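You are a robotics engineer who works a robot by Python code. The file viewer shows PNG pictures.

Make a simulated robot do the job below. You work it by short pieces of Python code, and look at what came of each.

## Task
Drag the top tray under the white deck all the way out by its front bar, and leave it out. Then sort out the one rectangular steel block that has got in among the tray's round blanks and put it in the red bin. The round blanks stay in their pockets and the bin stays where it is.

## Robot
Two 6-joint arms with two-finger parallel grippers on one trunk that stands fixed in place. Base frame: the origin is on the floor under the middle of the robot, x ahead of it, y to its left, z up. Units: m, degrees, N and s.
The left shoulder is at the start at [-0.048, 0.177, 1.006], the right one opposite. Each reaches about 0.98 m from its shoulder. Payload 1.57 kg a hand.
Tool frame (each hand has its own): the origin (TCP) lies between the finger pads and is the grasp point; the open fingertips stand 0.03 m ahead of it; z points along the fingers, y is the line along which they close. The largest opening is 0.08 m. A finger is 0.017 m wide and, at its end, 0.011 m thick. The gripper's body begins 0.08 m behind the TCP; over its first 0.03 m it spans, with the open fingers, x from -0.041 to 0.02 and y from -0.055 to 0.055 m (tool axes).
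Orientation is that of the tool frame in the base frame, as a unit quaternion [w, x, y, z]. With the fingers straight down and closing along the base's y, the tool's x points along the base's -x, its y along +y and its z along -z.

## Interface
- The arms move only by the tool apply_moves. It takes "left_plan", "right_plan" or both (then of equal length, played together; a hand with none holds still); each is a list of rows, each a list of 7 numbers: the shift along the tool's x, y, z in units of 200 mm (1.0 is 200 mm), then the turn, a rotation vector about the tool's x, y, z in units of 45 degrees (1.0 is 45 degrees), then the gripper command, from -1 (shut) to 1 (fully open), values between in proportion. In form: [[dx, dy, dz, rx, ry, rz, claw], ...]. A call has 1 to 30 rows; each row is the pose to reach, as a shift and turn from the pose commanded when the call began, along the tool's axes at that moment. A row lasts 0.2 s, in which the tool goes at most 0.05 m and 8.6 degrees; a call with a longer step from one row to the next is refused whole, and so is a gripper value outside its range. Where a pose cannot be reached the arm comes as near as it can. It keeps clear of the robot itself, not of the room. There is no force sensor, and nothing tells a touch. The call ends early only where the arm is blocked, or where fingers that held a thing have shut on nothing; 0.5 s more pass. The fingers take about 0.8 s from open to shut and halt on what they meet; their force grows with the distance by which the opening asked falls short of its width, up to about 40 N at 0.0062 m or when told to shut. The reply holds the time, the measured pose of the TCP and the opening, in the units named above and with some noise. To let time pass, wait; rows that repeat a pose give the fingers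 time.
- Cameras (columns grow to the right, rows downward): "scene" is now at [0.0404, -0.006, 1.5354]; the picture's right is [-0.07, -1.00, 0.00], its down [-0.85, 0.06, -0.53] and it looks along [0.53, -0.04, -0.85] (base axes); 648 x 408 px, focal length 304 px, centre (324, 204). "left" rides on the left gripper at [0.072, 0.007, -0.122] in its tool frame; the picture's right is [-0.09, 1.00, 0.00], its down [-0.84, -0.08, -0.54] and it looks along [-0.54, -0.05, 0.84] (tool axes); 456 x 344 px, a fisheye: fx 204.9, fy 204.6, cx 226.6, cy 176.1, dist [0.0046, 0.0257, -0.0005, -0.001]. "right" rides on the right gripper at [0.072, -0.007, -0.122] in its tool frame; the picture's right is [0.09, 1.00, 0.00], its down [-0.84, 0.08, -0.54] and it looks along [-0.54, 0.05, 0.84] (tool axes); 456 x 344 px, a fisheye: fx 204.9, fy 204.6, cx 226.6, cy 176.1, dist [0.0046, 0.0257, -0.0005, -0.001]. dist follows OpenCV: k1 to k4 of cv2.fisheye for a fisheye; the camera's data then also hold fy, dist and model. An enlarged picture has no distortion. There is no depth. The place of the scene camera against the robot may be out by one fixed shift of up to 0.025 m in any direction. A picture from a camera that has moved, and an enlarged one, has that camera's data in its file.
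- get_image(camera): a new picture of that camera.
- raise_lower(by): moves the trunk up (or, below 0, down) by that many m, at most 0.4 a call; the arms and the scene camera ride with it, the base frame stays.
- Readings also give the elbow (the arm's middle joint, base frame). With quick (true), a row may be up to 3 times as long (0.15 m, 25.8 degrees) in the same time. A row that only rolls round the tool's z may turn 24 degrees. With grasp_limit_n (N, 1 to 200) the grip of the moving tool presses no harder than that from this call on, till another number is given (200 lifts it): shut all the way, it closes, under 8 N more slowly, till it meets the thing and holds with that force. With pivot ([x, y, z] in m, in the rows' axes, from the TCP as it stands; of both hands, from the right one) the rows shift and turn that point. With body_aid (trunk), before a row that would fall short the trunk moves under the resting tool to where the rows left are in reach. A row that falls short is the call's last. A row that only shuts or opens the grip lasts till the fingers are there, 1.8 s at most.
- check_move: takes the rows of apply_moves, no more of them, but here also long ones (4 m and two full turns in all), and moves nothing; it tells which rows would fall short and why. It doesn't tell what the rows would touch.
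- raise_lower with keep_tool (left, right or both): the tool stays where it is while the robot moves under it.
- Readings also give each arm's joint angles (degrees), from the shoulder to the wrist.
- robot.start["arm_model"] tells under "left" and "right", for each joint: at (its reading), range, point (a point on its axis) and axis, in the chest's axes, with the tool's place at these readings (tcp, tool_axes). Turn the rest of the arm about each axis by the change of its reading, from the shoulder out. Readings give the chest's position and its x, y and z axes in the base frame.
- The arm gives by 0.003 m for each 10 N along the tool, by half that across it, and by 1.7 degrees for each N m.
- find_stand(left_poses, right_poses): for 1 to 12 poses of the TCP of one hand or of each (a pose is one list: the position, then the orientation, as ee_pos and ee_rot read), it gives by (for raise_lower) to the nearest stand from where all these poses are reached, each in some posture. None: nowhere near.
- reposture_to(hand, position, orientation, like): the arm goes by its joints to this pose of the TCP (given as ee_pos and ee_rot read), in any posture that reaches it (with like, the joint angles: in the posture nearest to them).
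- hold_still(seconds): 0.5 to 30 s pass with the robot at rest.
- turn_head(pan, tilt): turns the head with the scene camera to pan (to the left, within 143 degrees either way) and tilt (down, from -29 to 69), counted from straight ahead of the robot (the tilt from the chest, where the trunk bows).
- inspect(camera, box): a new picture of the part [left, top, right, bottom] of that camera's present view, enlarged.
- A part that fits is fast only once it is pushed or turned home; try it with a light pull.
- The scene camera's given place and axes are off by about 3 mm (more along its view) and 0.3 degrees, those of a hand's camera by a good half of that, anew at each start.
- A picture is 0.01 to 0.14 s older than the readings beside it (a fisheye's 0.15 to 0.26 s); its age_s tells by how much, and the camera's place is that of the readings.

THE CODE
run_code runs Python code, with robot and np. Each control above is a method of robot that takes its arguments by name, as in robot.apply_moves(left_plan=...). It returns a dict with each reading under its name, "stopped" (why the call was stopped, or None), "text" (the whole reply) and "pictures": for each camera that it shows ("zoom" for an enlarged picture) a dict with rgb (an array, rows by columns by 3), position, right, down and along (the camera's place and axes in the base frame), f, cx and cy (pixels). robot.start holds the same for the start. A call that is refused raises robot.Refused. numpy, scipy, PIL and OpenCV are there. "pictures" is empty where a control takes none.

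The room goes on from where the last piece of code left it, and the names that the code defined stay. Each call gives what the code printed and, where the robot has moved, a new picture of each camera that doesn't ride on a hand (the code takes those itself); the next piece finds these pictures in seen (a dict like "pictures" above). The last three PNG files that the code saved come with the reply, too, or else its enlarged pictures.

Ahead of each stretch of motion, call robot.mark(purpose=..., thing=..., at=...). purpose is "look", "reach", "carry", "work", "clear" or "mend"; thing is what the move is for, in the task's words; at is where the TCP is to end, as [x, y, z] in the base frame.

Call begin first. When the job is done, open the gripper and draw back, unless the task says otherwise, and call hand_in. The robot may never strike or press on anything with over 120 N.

Request:
begin()

```text
The code runs in /workdir/runs/start0.
clock: 0.0
left_ee_pos: [0.5237, 0.1672, 1.1507]
left_ee_rot: [0.0, -0.001, 1.0, 0.0]
left_width: 0.0799
left_joint angles: [-1.1, 21.4, 0.0, 68.4, -0.1, 82.5, 1.1]
left_elbow: [0.1153, 0.1745, 1.3064]
right_ee_pos: [0.3986, -0.1815, 1.1803]
right_ee_rot: [0.001, -0.001, 1.0, 0.0]
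right_width: 0.0797
right_joint angles: [0.9, -1.2, 0.0, 70.5, 0.1, 82.5, -0.9]
right_elbow: [-0.0109, -0.1759, 1.3484]
trunk travel left (down, up): [-0.287, 0.04]
chest position: [-0.077, 0.0007, 1.0099]
chest axes: [[0.9916, -0.0002, -0.1297], [0.0002, 1.0, 0.0], [0.1297, 0.0, 0.9916]]
head pan, tilt: [-4.1, 57.9]
at 0 s; pictures: scene
```

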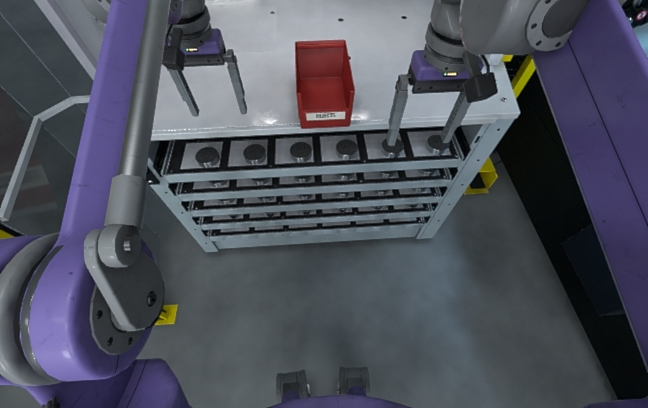

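```python
from PIL import Image
import json
print(robot.start.keys())
print(robot.start['arm_model'])
p=robot.start['pictures']['scene']
print({k:v for k,v in p.items() if k!='rgb'})
def save(p,name,s=1):
    im=Image.fromarray(np.asarray(p['rgb']).astype('uint8'))
    if s!=1: im=im.resize((int(im.width*s),int(im.height*s)),Image.LANCZOS)
    im.save(name)
S0=p
save(p,'scene.png',2)
L0=robot.get_image(camera='left')['pictures']['left']; save(L0,'l.png',2)
R0=robot.get_image(camera='right')['pictures']['right']; save(R0,'r.png',2)
print({k:v for k,v in L0.items() if k!='rgb'})
print({k:v for k,v in R0.items() if k!='rgb'})
```

```text
dict_keys(['stopped', 'text', 'clock', 'left_ee_pos', 'left_ee_rot', 'left_width', 'left_joint angles', 'left_elbow', 'right_ee_pos', 'right_ee_rot', 'right_width', 'right_joint angles', 'right_elbow', 'trunk travel left (down, up)', 'chest position', 'chest axes', 'head pan, tilt', 'pictures', 'arm_model'])
{'left': {'at': [-1.1, 21.37, 0.0, 68.35, -0.12, 82.49, 1.08], 'range': [[-129.0, 129.0], [-52.0, 84.0], [0.0, 0.0], [28.0, 167.0], [-164.0, 164.0], [-115.0, 115.0], [-172.0, 172.0]], 'point': [[0.03, 0.1766, -0.1619], [0.03, 0.1766, 0.0], [0.0675, 0.1758, 0.0959], [0.155, 0.1742, 0.3196], [0.4495, 0.1685, 0.4365], [0.5494, 0.1666, 0.4365], [0.5579, 0.1666, 0.372]], 'axis': [[0.0, 0.0, 1.0], [0.0, 0.0, 0.0], [0.0, 0.0, 0.0], [0.0, 0.0, 0.0], [-0.9998, 0.0192, 0.0], [0.0192, 0.9998, 0.0022], [-0.1306, 0.0004, 0.9914]], 'slides': [False, False, False, False, False, False, False], 'tcp': [0.5782, 0.1665, 0.2183], 'tool_axes': [[-0.9914, 0.0004, -0.1307], [0.0005, 1.0, -0.0003], [0.1306, -0.0004, -0.9914]]}, 'right': {'at': [0.86, -1.22, 0.0, 70.52, 0.11, 82.52, -0.86], 'range': [[-129.0, 129.0], [-52.0, 84.0], [0.0, 0.0], [28.0, 167.0], [-164.0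, 164.0], [-115.0, 115.0], [-172.0, 172.0]], 'point': [[0.03, -0.1766, -0.1619], [0.03, -0.1766, 0.0], [0.0278, -0.1765, 0.1029], [0.0227, -0.1765, 0.3431], [0.3213, -0.1809, 0.4488], [0.4213, -0.1824, 0.4488], [0.4298, -0.1824, 0.3843]], 'axis': [[0.0, 0.0, -1.0], [0.0, 0.0, 0.0], [0.0, 0.0, 0.0], [0.0, 0.0, 0.0], [0.9999, -0.0149, 0.0], [0.0149, 0.9999, 0.0019], [0.1302, -0.0001, -0.9915]], 'slides': [False, False, False, False, False, False, False], 'tcp': [0.45, -0.1824, 0.2306], 'tool_axes': [[-0.9915, 0.0001, -0.1302], [0.0001, 1.0, 0.0], [0.1302, -0.0001, -0.9915]]}}
{'position': array([ 0.0404, -0.006 ,  1.5354]), 'right': array([-0.0724, -0.9974,  0.    ]), 'down': array([-0.8453,  0.0613, -0.5308]), 'along': array([ 0.5294, -0.0384, -0.8475]), 'f': 304.2, 'cx': 324.0, 'cy': 204.0, 'age_s': 0.087}
{'position': array([0.4518, 0.1737, 1.2747]), 'right': array([0.092 , 0.9958, 0.001 ]), 'down': array([ 0.8361, -0.0779,  0.5429]), 'along': array([ 0.5407, -0.0491, -0.8397]), 'f': 204.9, 'cx': 226.6, 'cy': 176.1, 'fy': 204.6, 'dist': array([ 0.0046,  0.0257, -0.0005, -0.001 ]), 'model': 'fisheye', 'age_s': 0.243}
{'position': array([ 0.3264, -0.1899,  1.3024]), 'right': array([-9.180e-02,  9.958e-01,  4.000e-04]), 'down': array([0.8362, 0.0769, 0.543 ]), 'along': array([ 0.5407,  0.0501, -0.8397]), 'f': 204.9, 'cx': 226.6, 'cy': 176.1, 'fy': 204.6, 'dist': array([ 0.0046,  0.0257, -0.0005, -0.001 ]), 'model': 'fisheye', 'age_s': 0.247}
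at 0 s; pictures: scene.png, l.png, r.png
```

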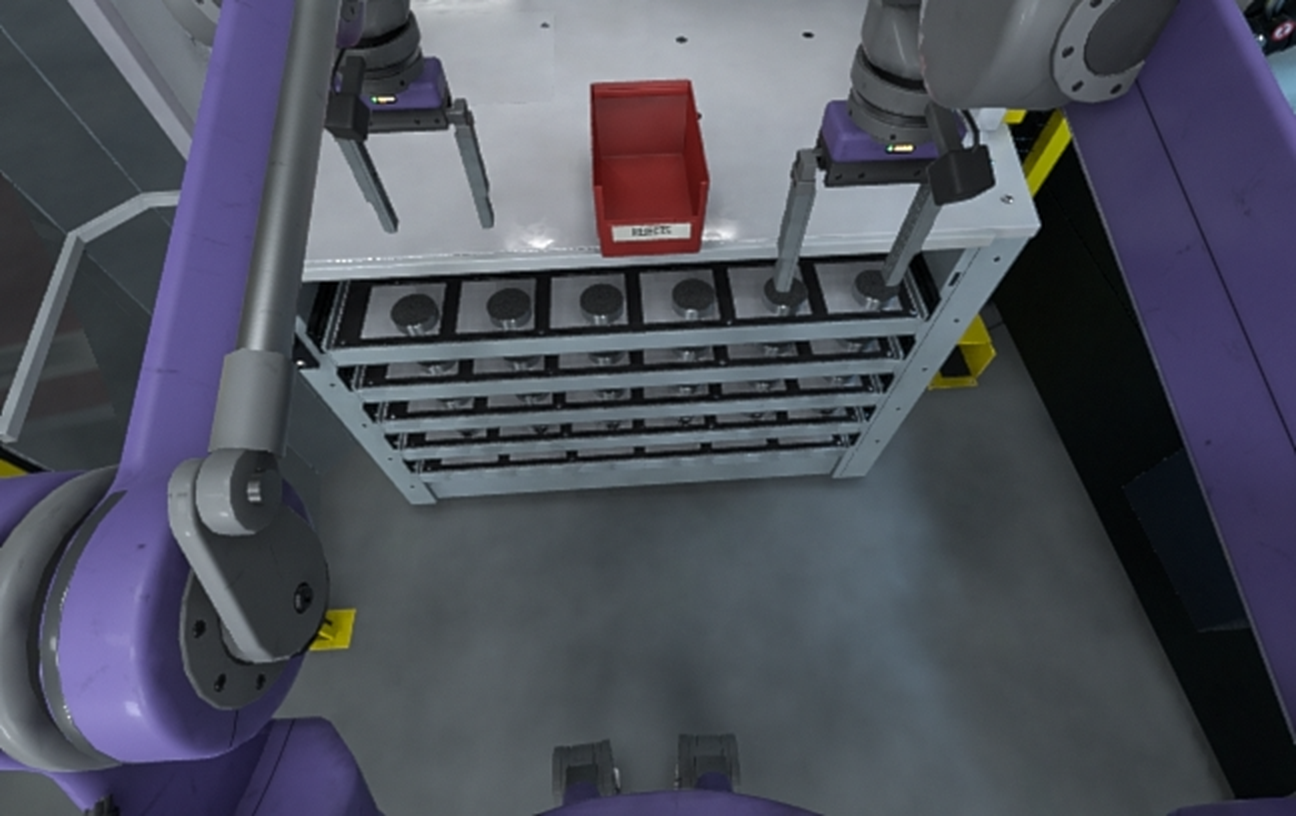

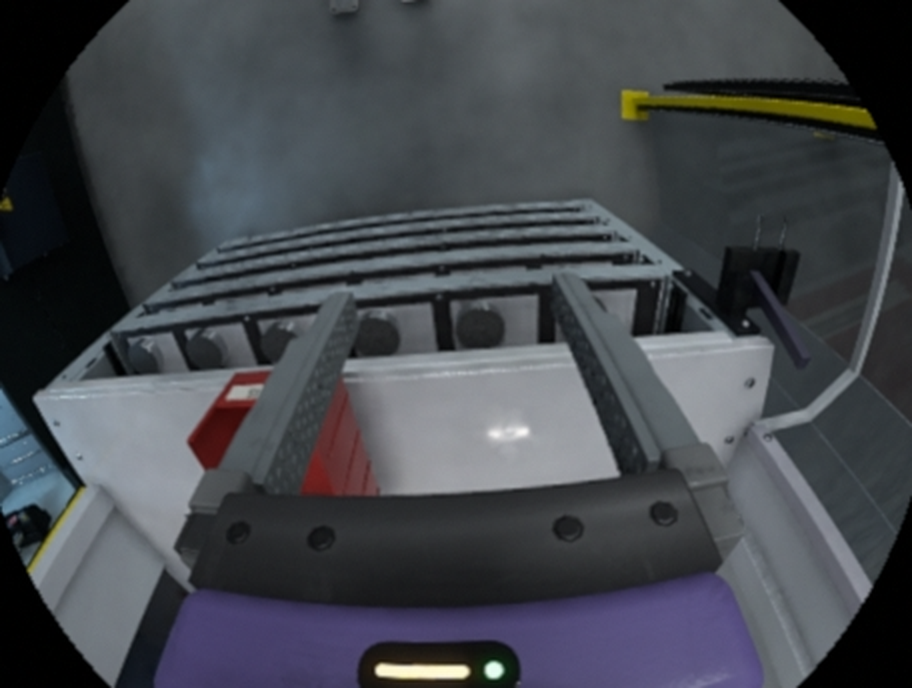

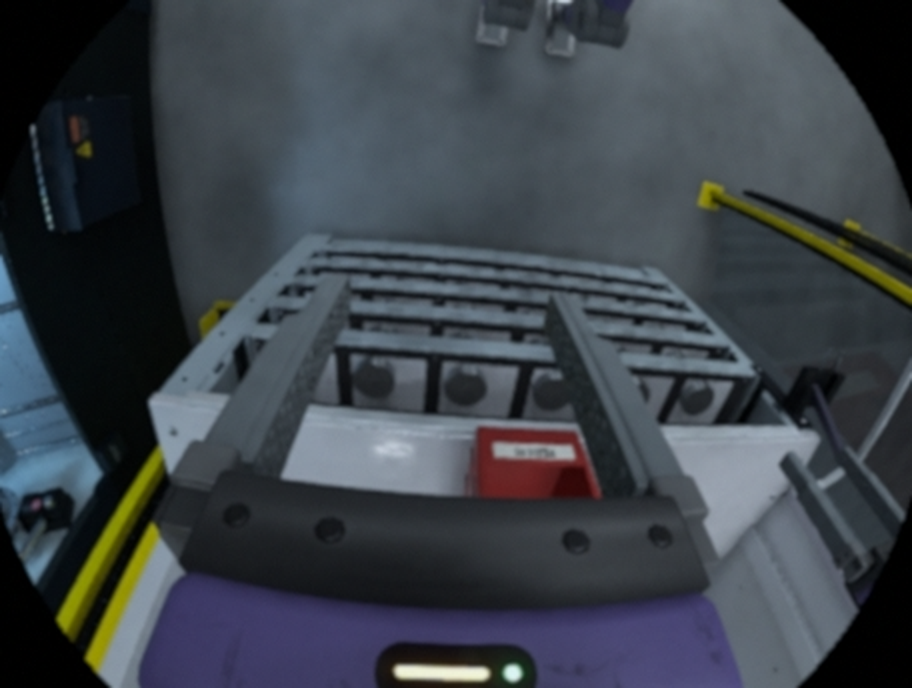

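```python
def insp(cam,box,name=None):
    r=robot.inspect(camera=cam,box=box)
    p=r['pictures']['zoom']
    if name: save(p,name)
    print(p['rgb'].shape,{k:v for k,v in p.items() if k!='rgb'})
    return p
Z1=insp('scene',[135,115,255,205],'z1.png')
Z2=insp('scene',[260,115,380,205],'z2.png')
Z3=insp('scene',[410,95,530,185],'z3.png')
```

```text
(408, 648, 3) {'position': array([ 0.0404, -0.006 ,  1.5354]), 'right': array([-0.0724, -0.9974,  0.    ]), 'down': array([-0.8453,  0.0613, -0.5308]), 'along': array([ 0.5294, -0.0384, -0.8475]), 'f': 1378.9, 'cx': 908.8, 'cy': 403.5, 'age_s': 0.087}
(408, 648, 3) {'position': array([ 0.0404, -0.006 ,  1.5354]), 'right': array([-0.0724, -0.9974,  0.    ]), 'down': array([-0.8453,  0.0613, -0.5308]), 'along': array([ 0.5294, -0.0384, -0.8475]), 'f': 1378.9, 'cx': 342.1, 'cy': 403.5, 'age_s': 0.087}
(408, 648, 3) {'position': array([ 0.0404, -0.006 ,  1.5354]), 'right': array([-0.0724, -0.9974,  0.    ]), 'down': array([-0.8453,  0.0613, -0.5308]), 'along': array([ 0.5294, -0.0384, -0.8475]), 'f': 1378.9, 'cx': -337.9, 'cy': 494.1, 'age_s': 0.087}
at 0 s; pictures: z1.png, z2.png, z3.png
```

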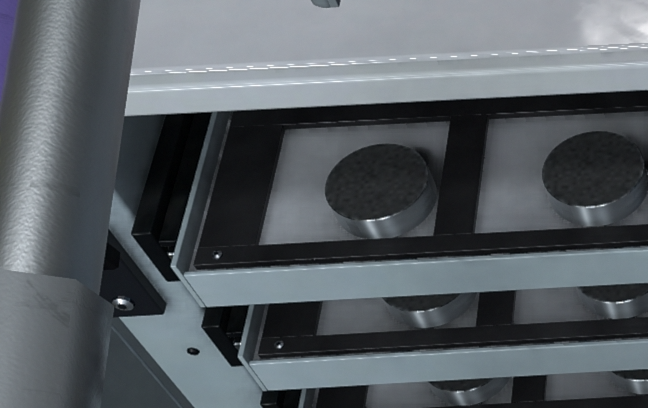

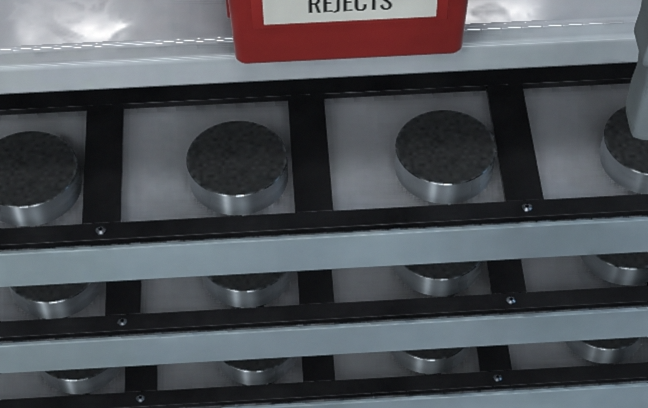

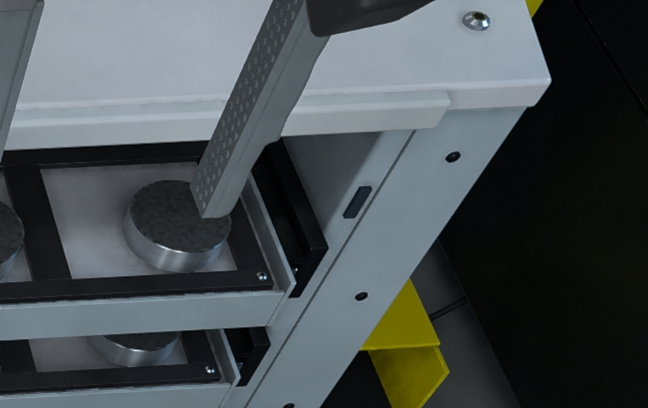

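```python
ZL1=insp('left',[170,115,290,205],'z1.png')
ZR1=insp('right',[165,140,285,230],'z2.png')
ZL2=insp('left',[280,105,400,195],'z3.png')
```

```text
(456, 456, 3) {'position': array([0.4518, 0.1737, 1.2747]), 'right': array([0.092 , 0.9958, 0.001 ]), 'down': array([ 0.8361, -0.0779,  0.5429]), 'along': array([ 0.5407, -0.0491, -0.8397]), 'f': 733.8, 'cx': 214.0, 'cy': 290.7, 'age_s': 0.243}
(456, 456, 3) {'position': array([ 0.3264, -0.1899,  1.3024]), 'right': array([-9.180e-02,  9.958e-01,  4.000e-04]), 'down': array([0.8362, 0.0769, 0.543 ]), 'along': array([ 0.5407,  0.0501, -0.8397]), 'f': 738.9, 'cx': 234.4, 'cy': 193.2, 'age_s': 0.247}
(456, 456, 3) {'position': array([0.4518, 0.1737, 1.2747]), 'right': array([0.092 , 0.9958, 0.001 ]), 'down': array([ 0.8361, -0.0779,  0.5429]), 'along': array([ 0.5407, -0.0491, -0.8397]), 'f': 511.6, 'cx': -137.0, 'cy': 318.7, 'age_s': 0.243}
at 0 s; pictures: z1.png, z2.png, z3.png
```

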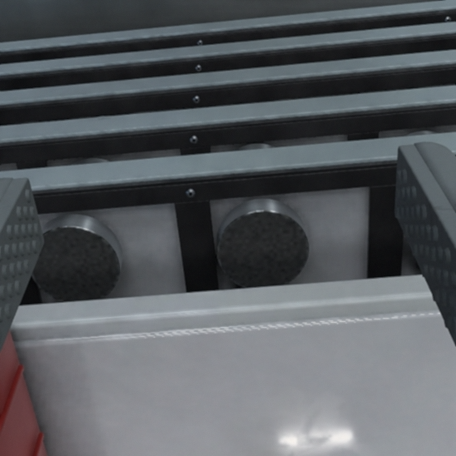

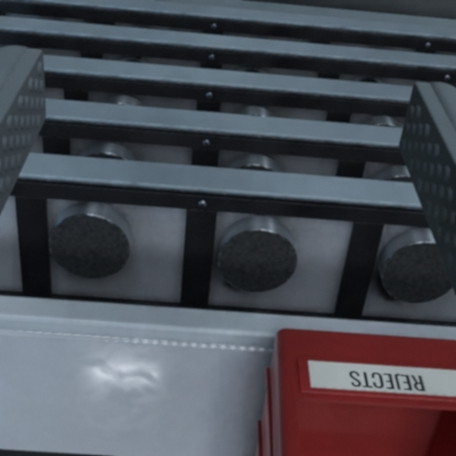

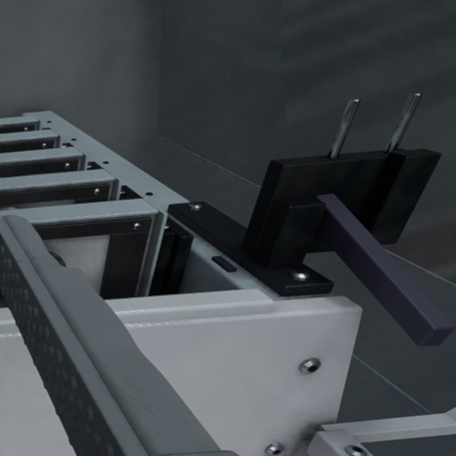

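```python
import cv2
def ray(p,u,v):
    if p.get('model')=='fisheye':
        K=np.array([[p['f'],0,p['cx']],[0,p['fy'],p['cy']],[0,0,1]])
        xy=cv2.fisheye.undistortPoints(np.array([[[u,v]]],float),K,np.array(p['dist'],float).reshape(4,1))[0,0]
    else: xy=[(u-p['cx'])/p['f'],(v-p['cy'])/p['f']]
    d=np.array(p['right'])*xy[0]+np.array(p['down'])*xy[1]+np.array(p['along'])
    return np.array(p['position']),d/np.linalg.norm(d)
def tri(*obs):
    A=np.zeros((3,3));b=np.zeros(3);rs=[ray(*o) for o in obs]
    for o,d in rs:
        M=np.eye(3)-np.outer(d,d);A+=M;b+=M@o
    x=np.linalg.solve(A,b)
    return x,[round(float(np.linalg.norm(np.cross(x-o,d))),4) for o,d in rs]
def onz(p,u,v,z):
    o,d=ray(p,u,v);return o+d*(z-o[2])/d[2]
def onx(p,u,v,x):
    o,d=ray(p,u,v);return o+d*(x-o[0])/d[0]
def proj(p,X):
    q=np.array(X)-p['position'];c=np.array([q@p['right'],q@p['down'],q@p['along']])
    if p.get('model')=='fisheye':
        r=np.hypot(c[0],c[1]);th=np.arctan2(r,c[2]);k=p['dist']
        td=th*(1+k[0]*th**2+k[1]*th**4+k[2]*th**6+k[3]*th**8)
        return np.array([p['cx']+p['f']*td*c[0]/r,p['cy']+p['fy']*td*c[1]/r])
    return np.array([p['cx']+p['f']*c[0]/c[2],p['cy']+p['f']*c[1]/c[2]])
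np.set_printoptions(precision=4,suppress=True)
print(tri((Z1,217,256),(ZL2,136,226)))
print(tri((Z2,100,231),(ZL1,190.5,192.5)))
print(tri((Z2,527,208),(ZR1,203,203)))
print('2nd')
print(tri((Z1,279,346),(ZL2,97,191)))
print(tri((Z2,122,322),(ZL1,194,138.5)))
print(tri((Z2,511,300),(ZR1,206.5,142)))
print('blank tops')
print(tri((Z2,237,159),(ZL1,75,264)))
print(tri((Z2,445,147),(ZR1,257,260)))
```

```text
(array([0.7025, 0.4556, 0.7381]), [0.002, 0.002])
(array([0.7091, 0.1294, 0.7269]), [0.0024, 0.0024])
(array([ 0.6829, -0.1856,  0.7637]), [0.003, 0.003])
2nd
(array([0.7028, 0.4564, 0.6209]), [0.0027, 0.0027])
(array([0.708 , 0.1292, 0.6105]), [0.003, 0.003])
(array([ 0.6876, -0.1864,  0.6451]), [0.0034, 0.0034])
blank tops
(array([0.7629, 0.0243, 0.7369]), [0.0032, 0.0032])
(array([ 0.7348, -0.132 ,  0.7741]), [0.0013, 0.0013])
at 0 s; pictures: none, as the robot has not moved
```

```python
ZL3=insp('left',[50,125,160,205],'z1.png')
ZR2=insp('right',[305,150,395,230],'z2.png')
ZR3=insp('right',[70,130,160,220],'z3.png')
for n in ['z1','z2','z3']:
    Image.open(n+'.png').resize((912,912),Image.LANCZOS).save(n+'.png')
```

```text
(456, 456, 3) {'position': array([0.4518, 0.1737, 1.2747]), 'right': array([0.092 , 0.9958, 0.001 ]), 'down': array([ 0.8361, -0.0779,  0.5429]), 'along': array([ 0.5407, -0.0491, -0.8397]), 'f': 551.2, 'cx': 641.5, 'cy': 269.1, 'age_s': 0.243}
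(456, 456, 3) {'position': array([ 0.3264, -0.1899,  1.3024]), 'right': array([-0.0918,  0.9958,  0.0004]), 'down': array([0.8362, 0.0769, 0.543 ]), 'along': array([ 0.5407,  0.0501, -0.8397]), 'f': 671.3, 'cx': -270.5, 'cy': 166.7, 'age_s': 0.247}
(456, 456, 3) {'position': array([ 0.3264, -0.1899,  1.3024]), 'right': array([-0.0918,  0.9958,  0.0004]), 'down': array([0.8362, 0.0769, 0.543 ]), 'along': array([ 0.5407,  0.0501, -0.8397]), 'f': 729.5, 'cx': 701.6, 'cy': 233.1, 'age_s': 0.247}
at 0 s; pictures: z1.png, z2.png, z3.png
```

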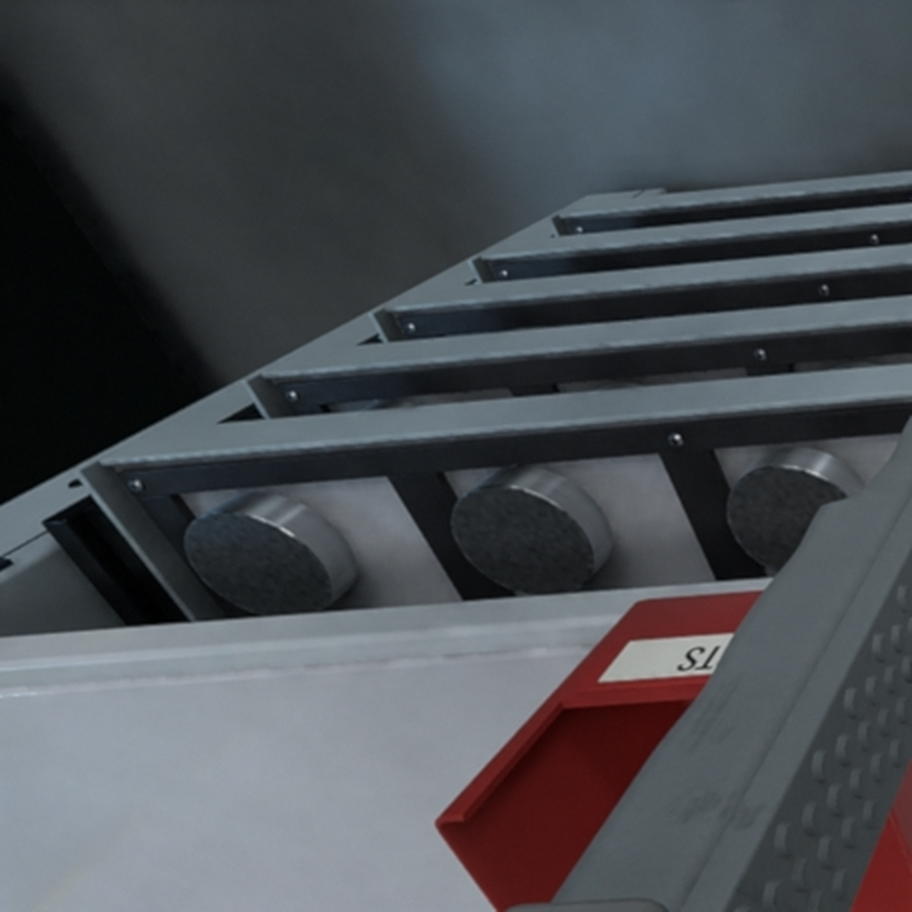

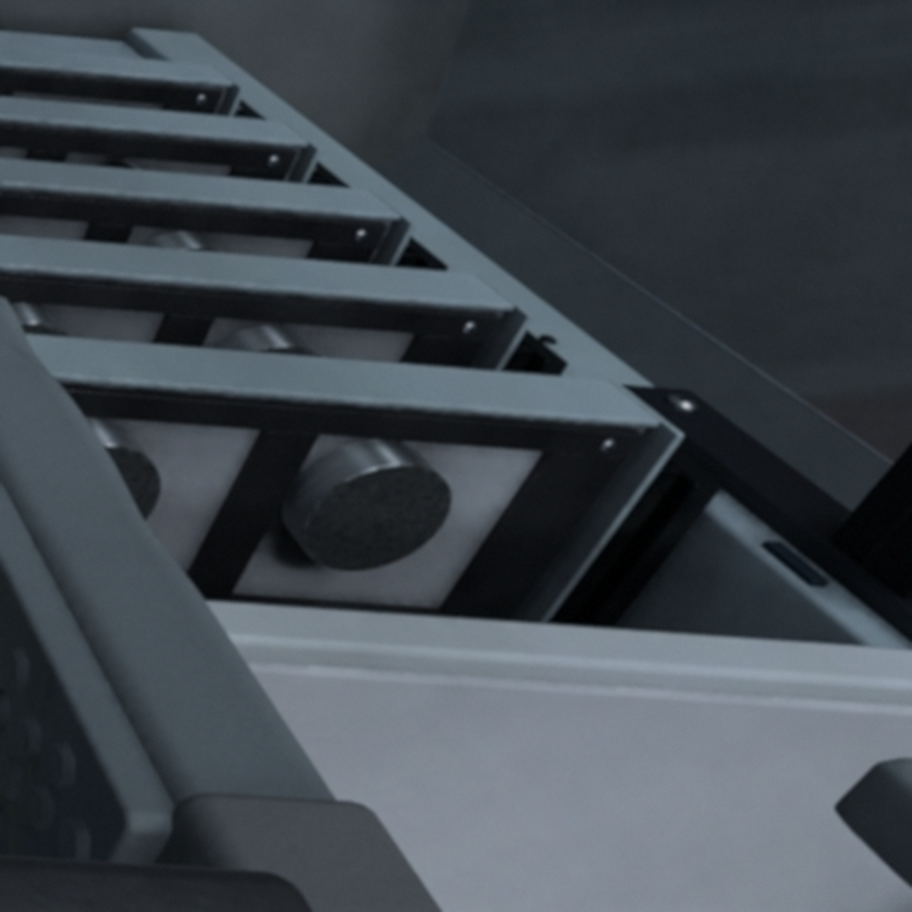

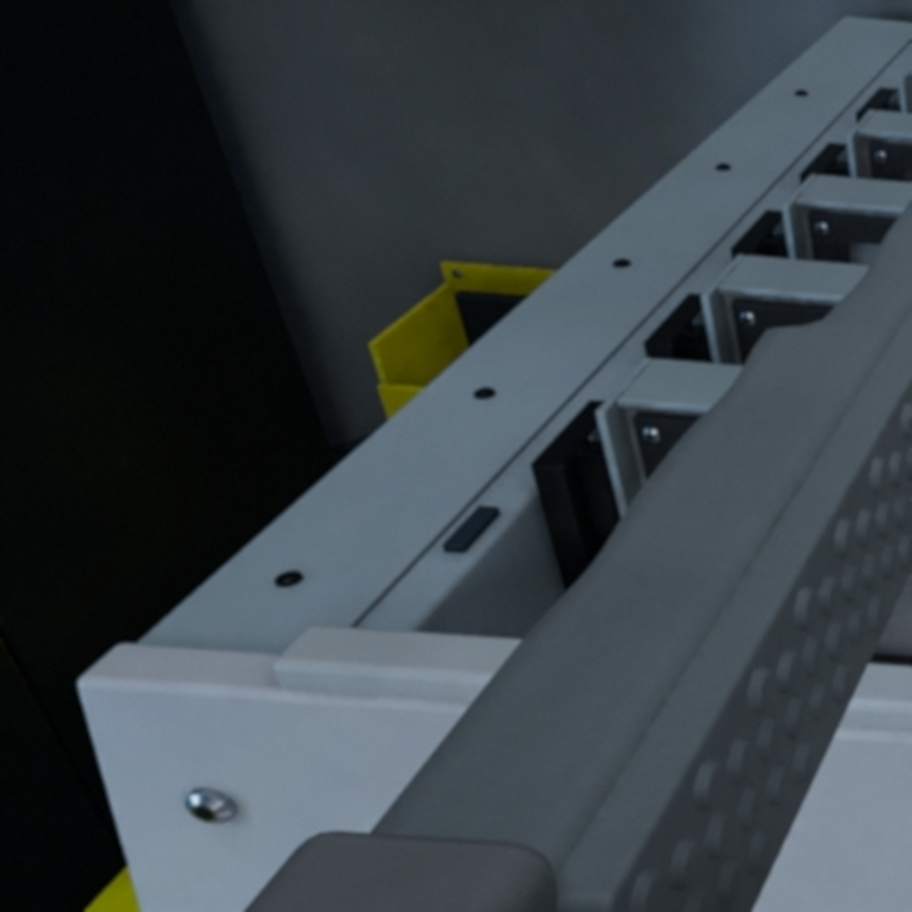

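```python
from scipy.optimize import least_squares
from scipy.spatial.transform import Rotation as Rot
def h(u,v): return ((u+.5)/2-.5,(v+.5)/2-.5)
obs={
's1':[('S',Z1,217,256),('L',ZL2,136,226),('R',ZR2,*h(608,443))],
's2':[('S',Z2,100,231),('L',ZL1,190.5,192.5)],
's3':[('S',Z2,527,208),('R',ZR1,203,203),('L',ZL3,*h(675,439))],
's4':[('S',Z3,262,277),('R',ZR3,*h(651,433)),('L',ZL3,*h(136,485))],
't1':[('S',Z1,279,346),('L',ZL2,97,191),('R',ZR2,*h(469,327))],
't2':[('S',Z2,122,322),('L',ZL1,194,138.5)],
't3':[('S',Z2,511,300),('R',ZR1,206.5,142),('L',ZL3,*h(760,354))],
't4':[('S',Z3,210,371),('R',ZR3,*h(748,317)),('L',ZL3,*h(292,395))],
'bolt':[('S',Z3,476,21),('R',ZR3,*h(211,805))],
'h1':[('S',Z3,452.5,157),('R',ZR3,*h(289,579))],
'h2':[('S',Z3,361.5,296.5),('R',ZR3,*h(484,393))],
}
def adj(p,t,r):
    q=dict(p);Rm=Rot.from_rotvec(r)
    q['position']=p['position']+t
    for k in('right','down','along'):q[k]=Rm.apply(p[k])
    return q
for k,o in obs.items():
    oo=[x[1:] for x in o if x[0]!='S']
    if len(oo)==2: print(k,tri(*oo))
names=list(obs)
x0=np.concatenate([np.zeros(18)]+[tri(*[x[1:] for x in obs[k]])[0] for k in names])
def res(x):
    c={'S':x[0:6],'L':x[6:12],'R':x[12:18]};r=[]
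    for i,k in enumerate(names):
        X=x[18+3*i:21+3*i]
        for cam,p,u,v in obs[k]:
            r+=list((proj(adj(p,c[cam][:3],c[cam][3:]),X)-[u,v])/1.0)
    r+=list(x[0:3]/.015)+list(x[3:6]/np.radians(.3))
    for j in(6,12): r+=list(x[j:j+3]/.002)+list(x[j+3:j+6]/np.radians(.2))
    P=x[18:].reshape(-1,3)
    r+=list((P[:4,2]-P[:4,2].mean())/.001)+list((P[4:8,2]-P[4:8,2].mean())/.001)
    r+=list(((P[:4,:2]-P[4:8,:2])/.002).ravel())
    return np.array(r)
s=least_squares(res,x0)
print(s.cost,s.x[:18].reshape(3,6))
for i,k in enumerate(names):print(k,s.x[18+3*i:21+3*i])
cov=np.linalg.inv(s.jac.T@s.jac);print(np.sqrt(np.diag(cov))[[0,1,2,21,22,23]])
cal=s.x[:18].reshape(3,6)
ZF1=insp('scene',[160,40,280,130],'z1.png')
ZF2=insp('scene',[370,75,490,165],'z2.png')
ZB=insp('scene',[265,30,385,135],'z3.png')
```

```text
s1 (array([0.7056, 0.4605, 0.7329]), [0.0004, 0.0004])
s3 (array([ 0.7025, -0.1838,  0.7379]), [0.0006, 0.0006])
s4 (array([ 0.7034, -0.4987,  0.7362]), [0.0006, 0.0006])
t1 (array([0.7061, 0.4613, 0.6157]), [0.0014, 0.0014])
t3 (array([ 0.7033, -0.1841,  0.6208]), [0.0008, 0.0008])
t4 (array([ 0.7033, -0.4982,  0.6202]), [0.0009, 0.0009])
2.4213509047146187 [[ 0.008   0.0043 -0.0072  0.0012  0.0003  0.003 ]
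 [ 0.0002  0.     -0.0005 -0.0014 -0.0009 -0.001 ]
 [-0.0004 -0.0001  0.0006  0.0013  0.0007  0.    ]]
s1 [0.7026 0.4562 0.7385]
s2 [0.7025 0.1314 0.7387]
s3 [ 0.702  -0.1835  0.7389]
s4 [ 0.7016 -0.4967  0.7385]
t1 [0.7028 0.4563 0.623 ]
t2 [0.7025 0.1313 0.6232]
t3 [ 0.7023 -0.1836  0.6233]
t4 [ 0.7015 -0.4964  0.6229]
bolt [ 0.7806 -0.6085  0.9012]
h1 [ 0.7266 -0.6078  0.8282]
h2 [ 0.7265 -0.6082  0.6771]
[0.0049 0.0036 0.0039 0.0038 0.0023 0.0058]
(408, 648, 3) {'position': array([ 0.0404, -0.006 ,  1.5354]), 'right': array([-0.0724, -0.9974,  0.    ]), 'down': array([-0.8453,  0.0613, -0.5308]), 'along': array([ 0.5294, -0.0384, -0.8475]), 'f': 1378.9, 'cx': 795.5, 'cy': 743.5, 'age_s': 0.087}
(408, 648, 3) {'position': array([ 0.0404, -0.006 ,  1.5354]), 'right': array([-0.0724, -0.9974,  0.    ]), 'down': array([-0.8453,  0.0613, -0.5308]), 'along': array([ 0.5294, -0.0384, -0.8475]), 'f': 1378.9, 'cx': -156.5, 'cy': 584.8, 'age_s': 0.087}
(408, 648, 3) {'position': array([ 0.0404, -0.006 ,  1.5354]), 'right': array([-0.0724, -0.9974,  0.    ]), 'down': array([-0.8453,  0.0613, -0.5308]), 'along': array([ 0.5294, -0.0384, -0.8475]), 'f': 1181.9, 'cx': 320.1, 'cy': 676.1, 'age_s': 0.087}
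at 0 s; pictures: z1.png, z2.png, z3.png
```

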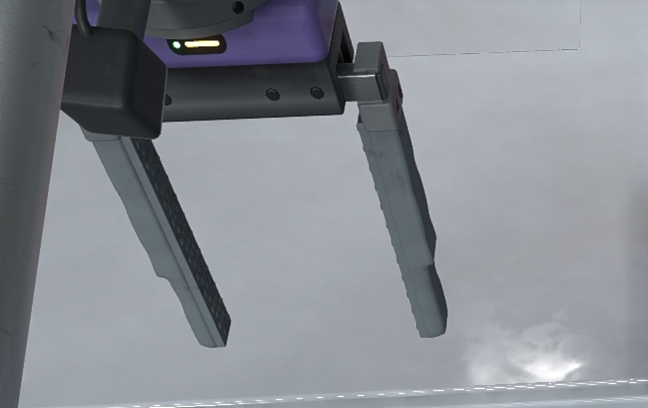

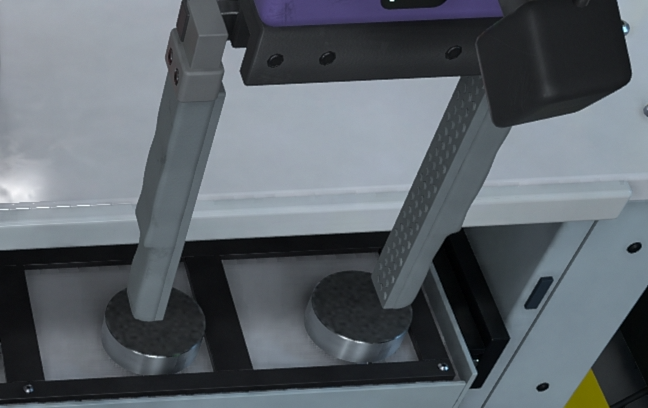

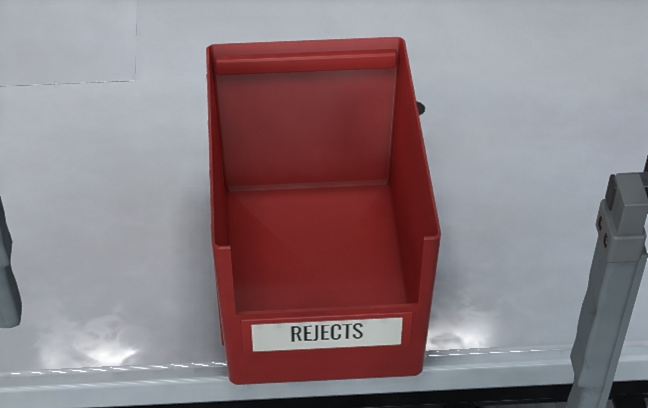

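```python
def C(p,c):
    i='SLR'.index(c);return adj(p,cal[i,:3],cal[i,3:])
A1=insp('scene',[262,145,322,185]);save(A1,'z1.png',2)
A2=insp('left',[200,130,245,175]);save(A2,'z2.png',2)
A3=insp('scene',[435,135,485,175]);save(A3,'z3.png',2)
```

```text
(408, 648, 3) {'position': array([ 0.0404, -0.006 ,  1.5354]), 'right': array([-0.0724, -0.9974,  0.    ]), 'down': array([-0.8453,  0.0613, -0.5308]), 'along': array([ 0.5294, -0.0384, -0.8475]), 'f': 3102.5, 'cx': 650.4, 'cy': 601.8, 'age_s': 0.087}
(456, 456, 3) {'position': array([0.4518, 0.1737, 1.2747]), 'right': array([0.092 , 0.9958, 0.001 ]), 'down': array([ 0.8361, -0.0779,  0.5429]), 'along': array([ 0.5407, -0.0491, -0.8397]), 'f': 1701.1, 'cx': 263.1, 'cy': 428.4, 'age_s': 0.243}
(408, 648, 3) {'position': array([ 0.0404, -0.006 ,  1.5354]), 'right': array([-0.0724, -0.9974,  0.    ]), 'down': array([-0.8453,  0.0613, -0.5308]), 'along': array([ 0.5294, -0.0384, -0.8475]), 'f': 3102.5, 'cx': -1063.2, 'cy': 703.8, 'age_s': 0.087}
at 0 s; pictures: z1.png, z2.png, z3.png
```

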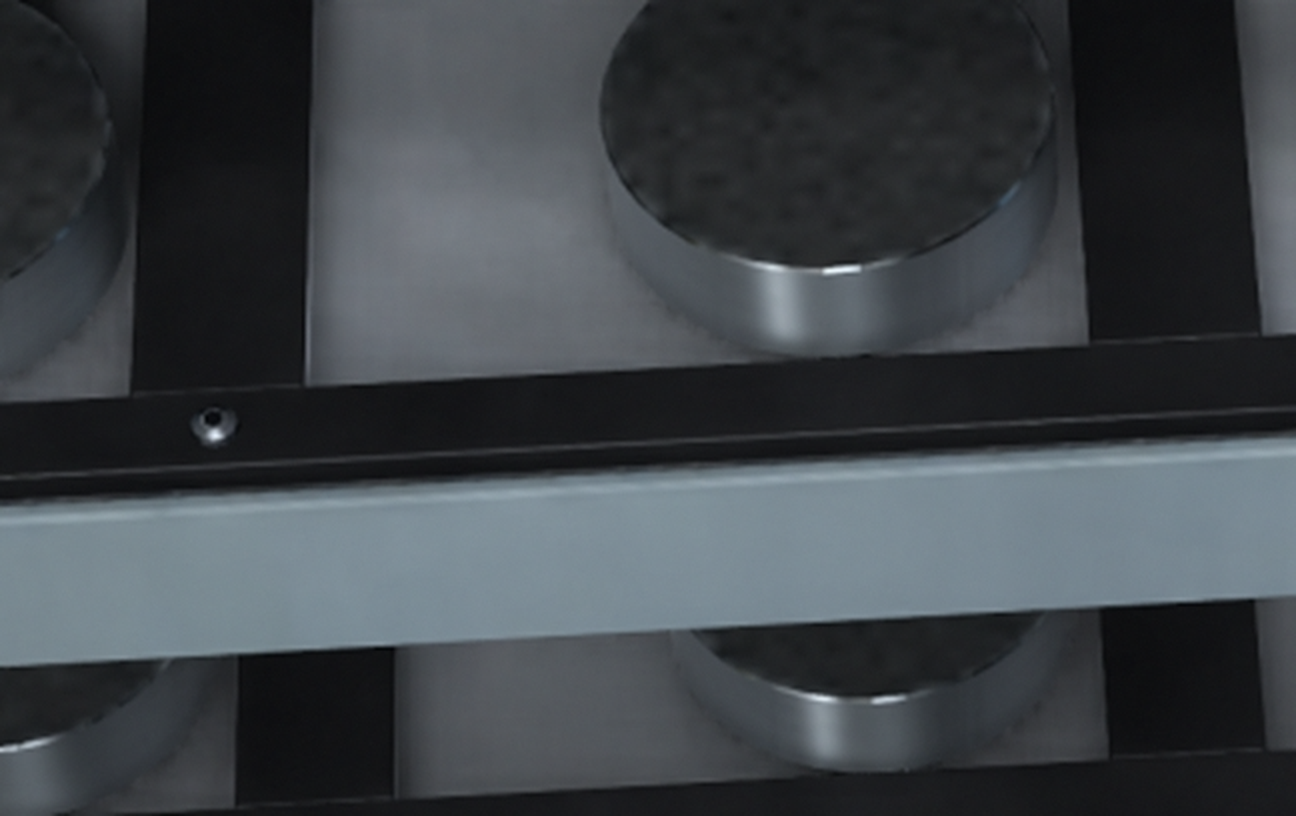

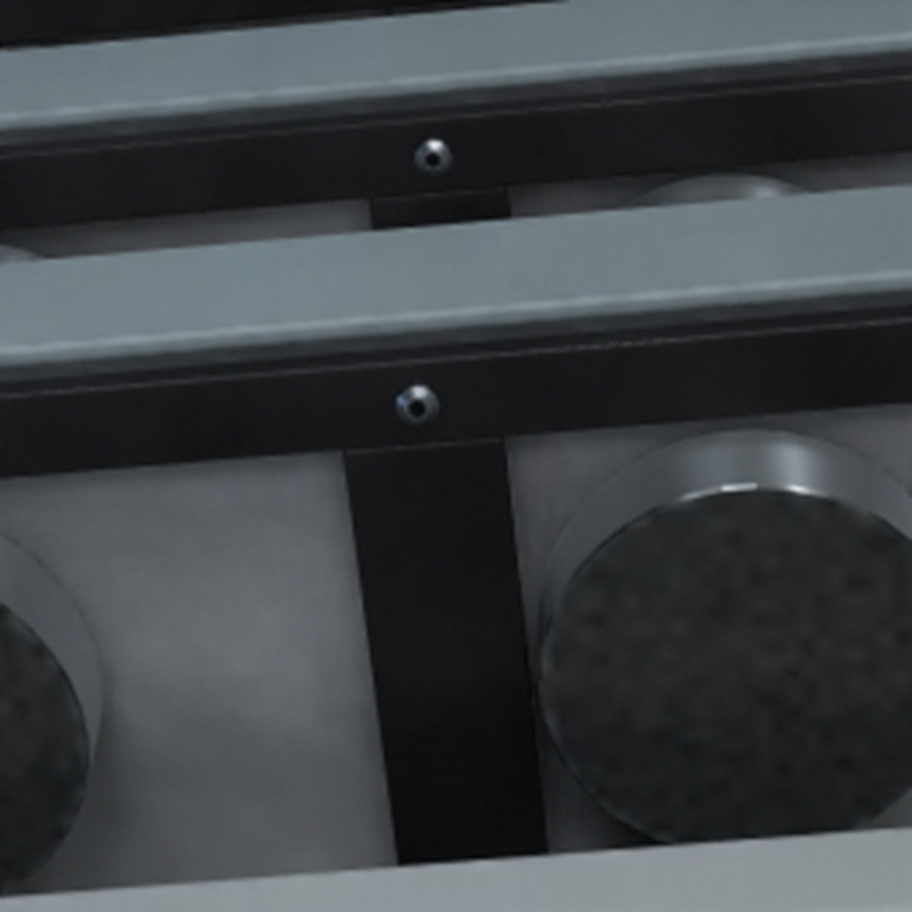

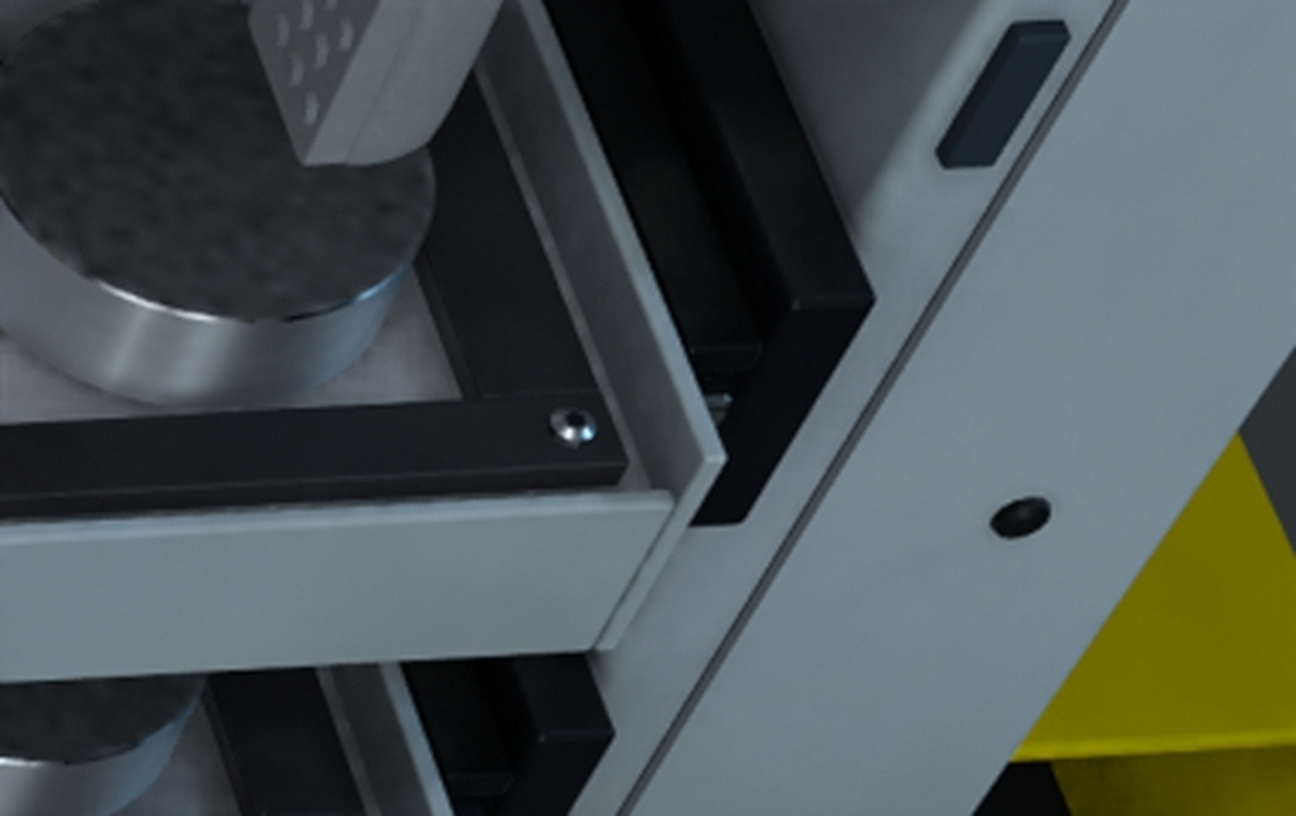

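```python
def xz(*obs):
    A=np.zeros((2,2));b=np.zeros(2)
    for p,u,v in obs:
        o,d=ray(p,u,v);o=o[[0,2]];d=d[[0,2]];d/=np.linalg.norm(d)
        M=np.eye(2)-np.outer(d,d);A+=M;b+=M@o
    return np.linalg.solve(A,b)
a1=C(A1,'S');a2=C(A2,'L')
for n,s1,s2 in [('screw',(214,426),(417,404)),('strip back',(214,391),(417,444)),('strip front top',(214,467),(417,362)),('bar top back',(214,492),(417,332)),('bar top front',(214,509),(417,315)),('bar bottom',(214,656),(417,226))]:
    print(n,xz((a1,*h(*s1)),(a2,*h(*s2))))
z2=C(Z2,'S');zl1=C(ZL1,'L')
print('deck lip bottom',xz((z2,100,89),(zl1,190,293)))
print('deck lip top front',xz((z2,100,63),(zl1,190,308)))
print('deck edge',xz((z2,100,45),(zl1,190,330)))
a3=C(A3,'S')
for n,uv in [('bar top',(668,503)),('bar bot',(592,648)),('side top',(722,460)),('side bot',(610,648))]:
    print(n,onx(a3,*h(*uv),0.68))
print('blank top front',xz((C(Z1,'S'),600,206),(a2,*h(738,490))),'bottom',xz((C(Z1,'S'),603,228),(a2,*h(742,430))))
B1=insp('left',[322,122,352,152]);save(B1,'z1.png',2)
B2=insp('scene',[155,155,200,190]);save(B2,'z2.png',2)
B3=insp('left',[48,150,78,180]);save(B3,'z3.png',2)
```

```text
screw [0.7029 0.7388]
strip back [0.7107 0.7382]
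strip front top [0.6959 0.7369]
bar top back [0.6899 0.7379]
bar top front [0.6872 0.7369]
bar bottom [0.6867 0.6988]
deck lip bottom [0.7122 0.8715]
deck lip top front [0.7021 0.904 ]
deck edge [0.7194 0.9028]
bar top [ 0.68   -0.5035  0.7447]
bar bot [ 0.68   -0.505   0.7071]
side top [ 0.68   -0.5084  0.7549]
side bot [ 0.68   -0.5082  0.7068]
blank top front [0.7169 0.7538] bottom [0.7191 0.7263]
(456, 456, 3) {'position': array([0.4518, 0.1737, 1.2747]), 'right': array([0.092 , 0.9958, 0.001 ]), 'down': array([ 0.8361, -0.0779,  0.5429]), 'along': array([ 0.5407, -0.0491, -0.8397]), 'f': 1701.1, 'cx': -808.5, 'cy': 598.8, 'age_s': 0.243}
(408, 648, 3) {'position': array([ 0.0404, -0.006 ,  1.5354]), 'right': array([-0.0724, -0.9974,  0.    ]), 'down': array([-0.8453,  0.0613, -0.5308]), 'along': array([ 0.5294, -0.0384, -0.8475]), 'f': 3545.7, 'cx': 2031.8, 'cy': 571.2, 'age_s': 0.087}
(456, 456, 3) {'position': array([0.4518, 0.1737, 1.2747]), 'right': array([0.092 , 0.9958, 0.001 ]), 'down': array([ 0.8361, -0.0779,  0.5429]), 'along': array([ 0.5407, -0.0491, -0.8397]), 'f': 1582.4, 'cx': 1840.2, 'cy': 342.5, 'age_s': 0.243}
at 0 s; pictures: z1.png, z2.png, z3.png
```

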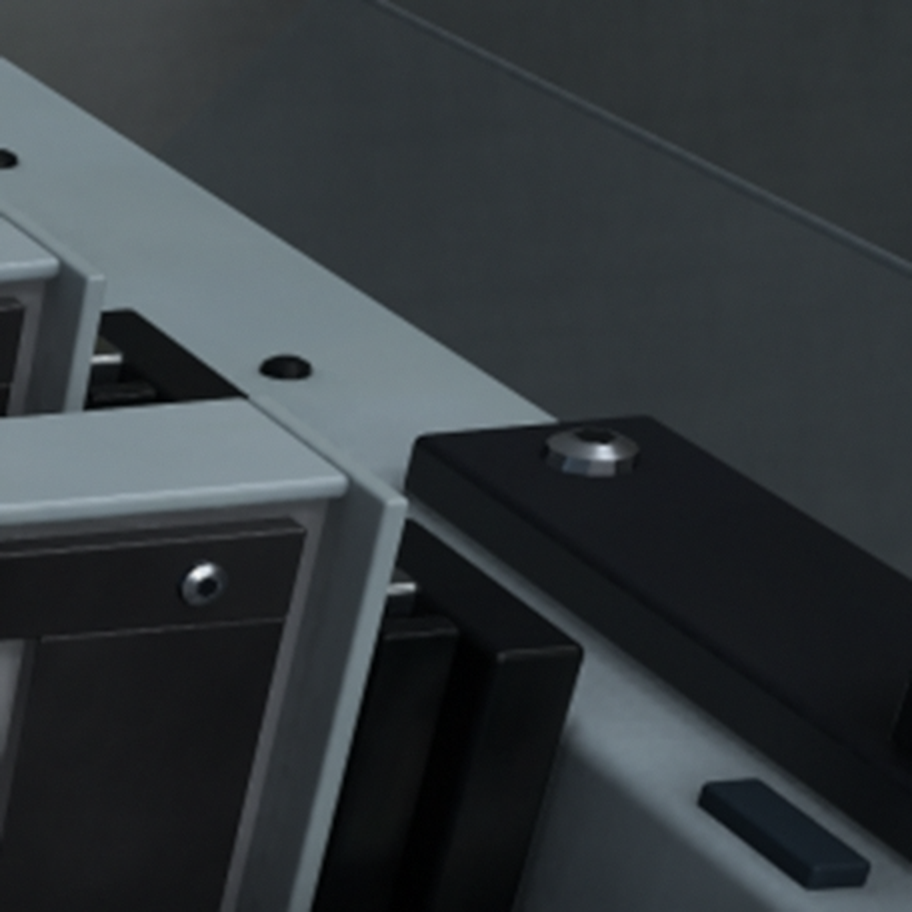

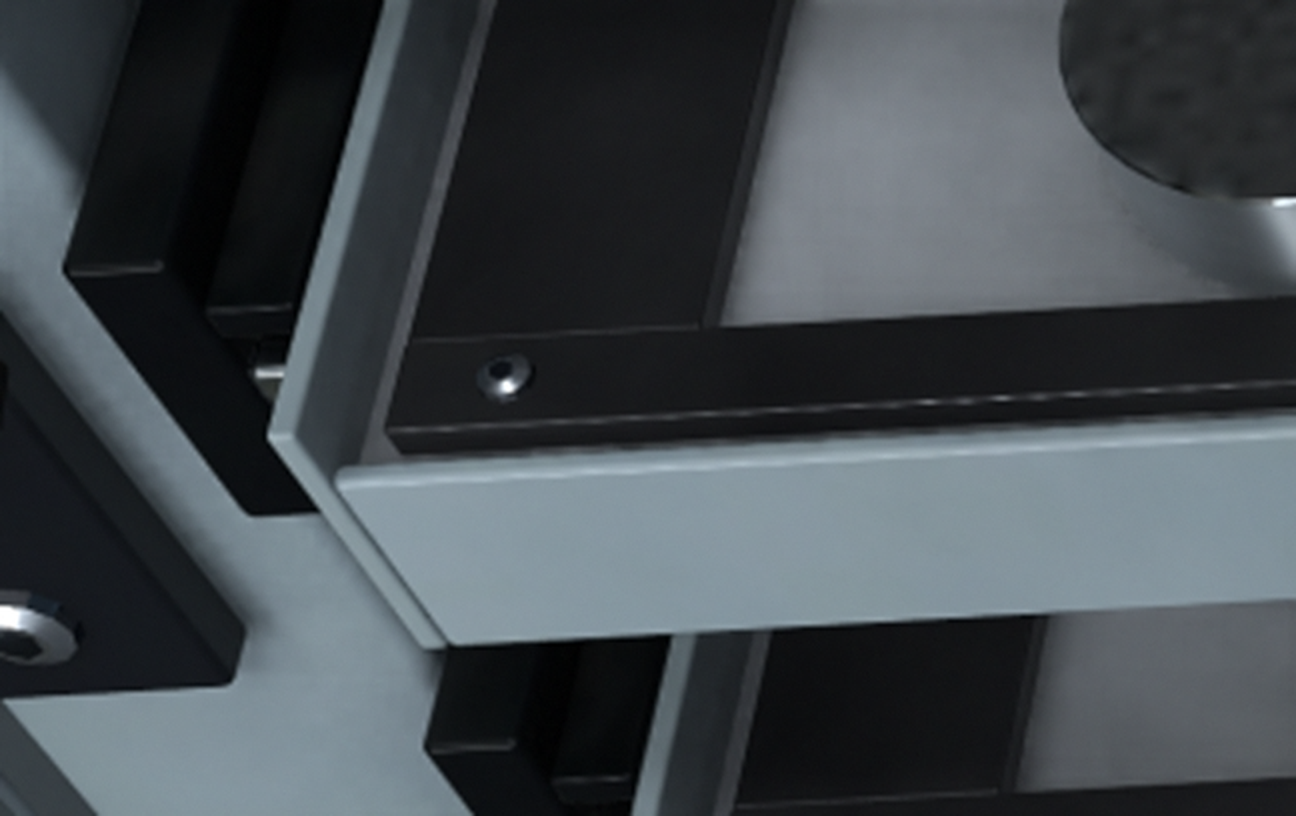

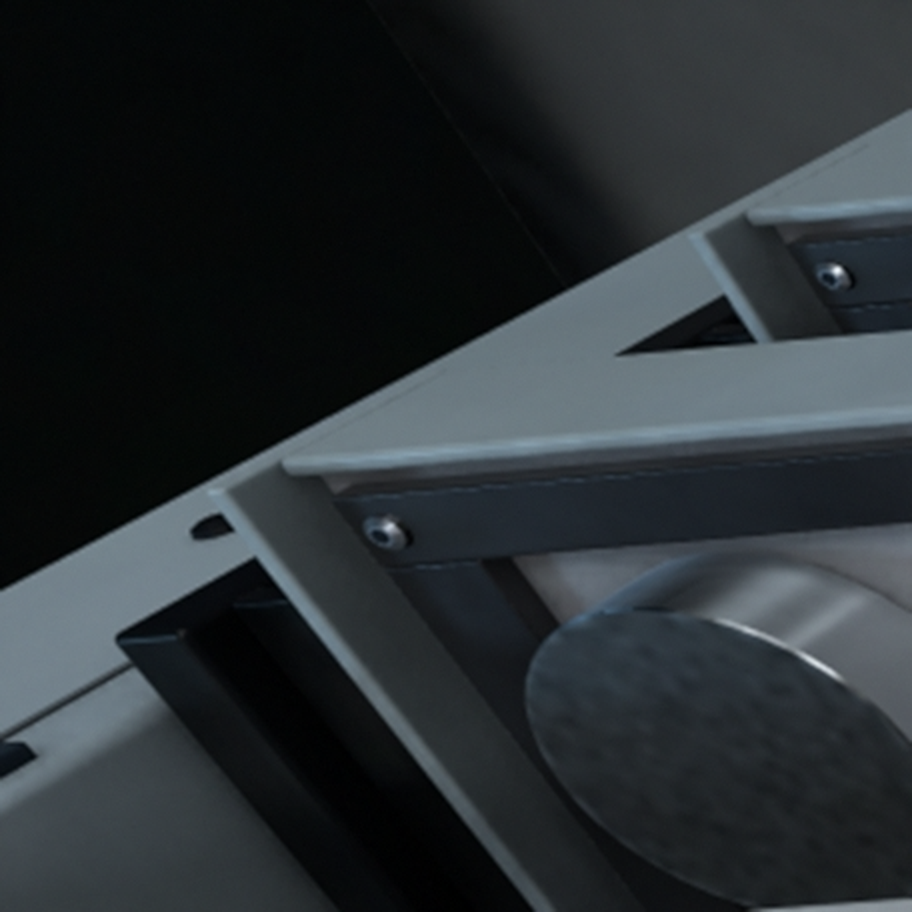

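```python
def Rq(q): return Rot.from_quat([q[1],q[2],q[3],q[0]])
def qR(R): q=R.as_quat();return [float(q[3]),float(q[0]),float(q[1]),float(q[2])]
def Rbar(yaw,pitch,sgn):
    M=np.array([[0,sgn,0],[0,0,sgn],[1,0,0]],float).T
    return Rot.from_euler('z',yaw,degrees=True)*Rot.from_euler('y',pitch,degrees=True)*Rot.from_matrix(M)
for yaw in(0,25):
  for sgn in(1,-1):
    for xe in(0.40,0.33,0.27,0.2):
        ps=[[float(x),-0.05,0.718]+qR(Rbar(yaw,0,sgn)) for x in np.linspace(0.685,xe,6)]
        r=robot.find_stand(right_poses=ps)
        print(yaw,sgn,xe,r['text'][:200].replace('\n',' | '))
```

```text
0 1 0.4 by: None
0 1 0.33 by: None
0 1 0.27 by: None
0 1 0.2 by: None
0 -1 0.4 by: None
0 -1 0.33 by: None
0 -1 0.27 by: None
0 -1 0.2 by: None
25 1 0.4 by: None
25 1 0.33 by: None
25 1 0.27 by: None
25 1 0.2 by: None
25 -1 0.4 by: None
25 -1 0.33 by: None
25 -1 0.27 by: None
25 -1 0.2 by: None
at 0 s; pictures: scene
```

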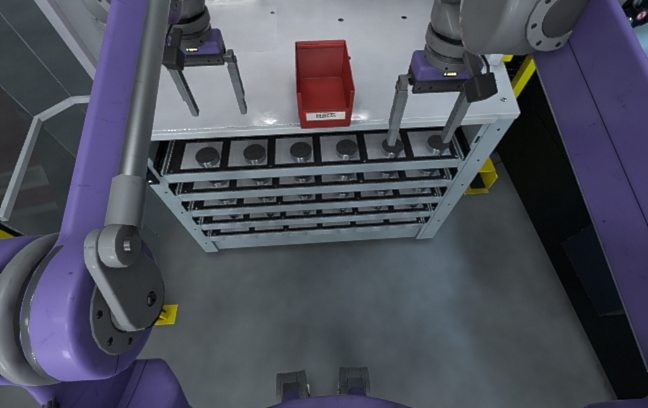

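```python
for pitch in(0,15,30,45):
  for yaw in(0,30,50):
    out=[]
    for x in(0.685,0.6,0.5,0.45,0.40,0.33,0.27):
        r=robot.find_stand(right_poses=[[x,-0.05,0.718]+qR(Rbar(yaw,pitch,1))])
        out.append(r.get('by'))
    print(pitch,yaw,out)
```

```text
0 0 [0.0, -0.1, -0.2, None, None, None, None]
0 30 [-0.1, -0.1, -0.2, -0.2, None, None, None]
0 50 [-0.2, 0.0, -0.1, -0.2, -0.2, None, None]
15 0 [0.0, -0.1, -0.2, -0.2, -0.2, None, None]
15 30 [0.0, 0.0, -0.1, -0.2, -0.2, None, None]
15 50 [-0.2, 0.0, -0.1, -0.1, -0.2, -0.2, None]
30 0 [0.0, 0.0, -0.1, -0.1, -0.2, -0.2, None]
30 30 [0.0, 0.0, -0.1, -0.1, -0.2, -0.2, None]
30 50 [0.0, 0.0, -0.1, -0.1, -0.1, -0.2, None]
45 0 [0.0, 0.0, -0.1, -0.1, -0.1, -0.2, -0.2]
45 30 [0.0, 0.0, 0.0, -0.1, -0.1, -0.1, None]
45 50 [0.0, 0.0, 0.0, -0.1, -0.1, -0.1, -0.2]
at 0 s; pictures: scene
```

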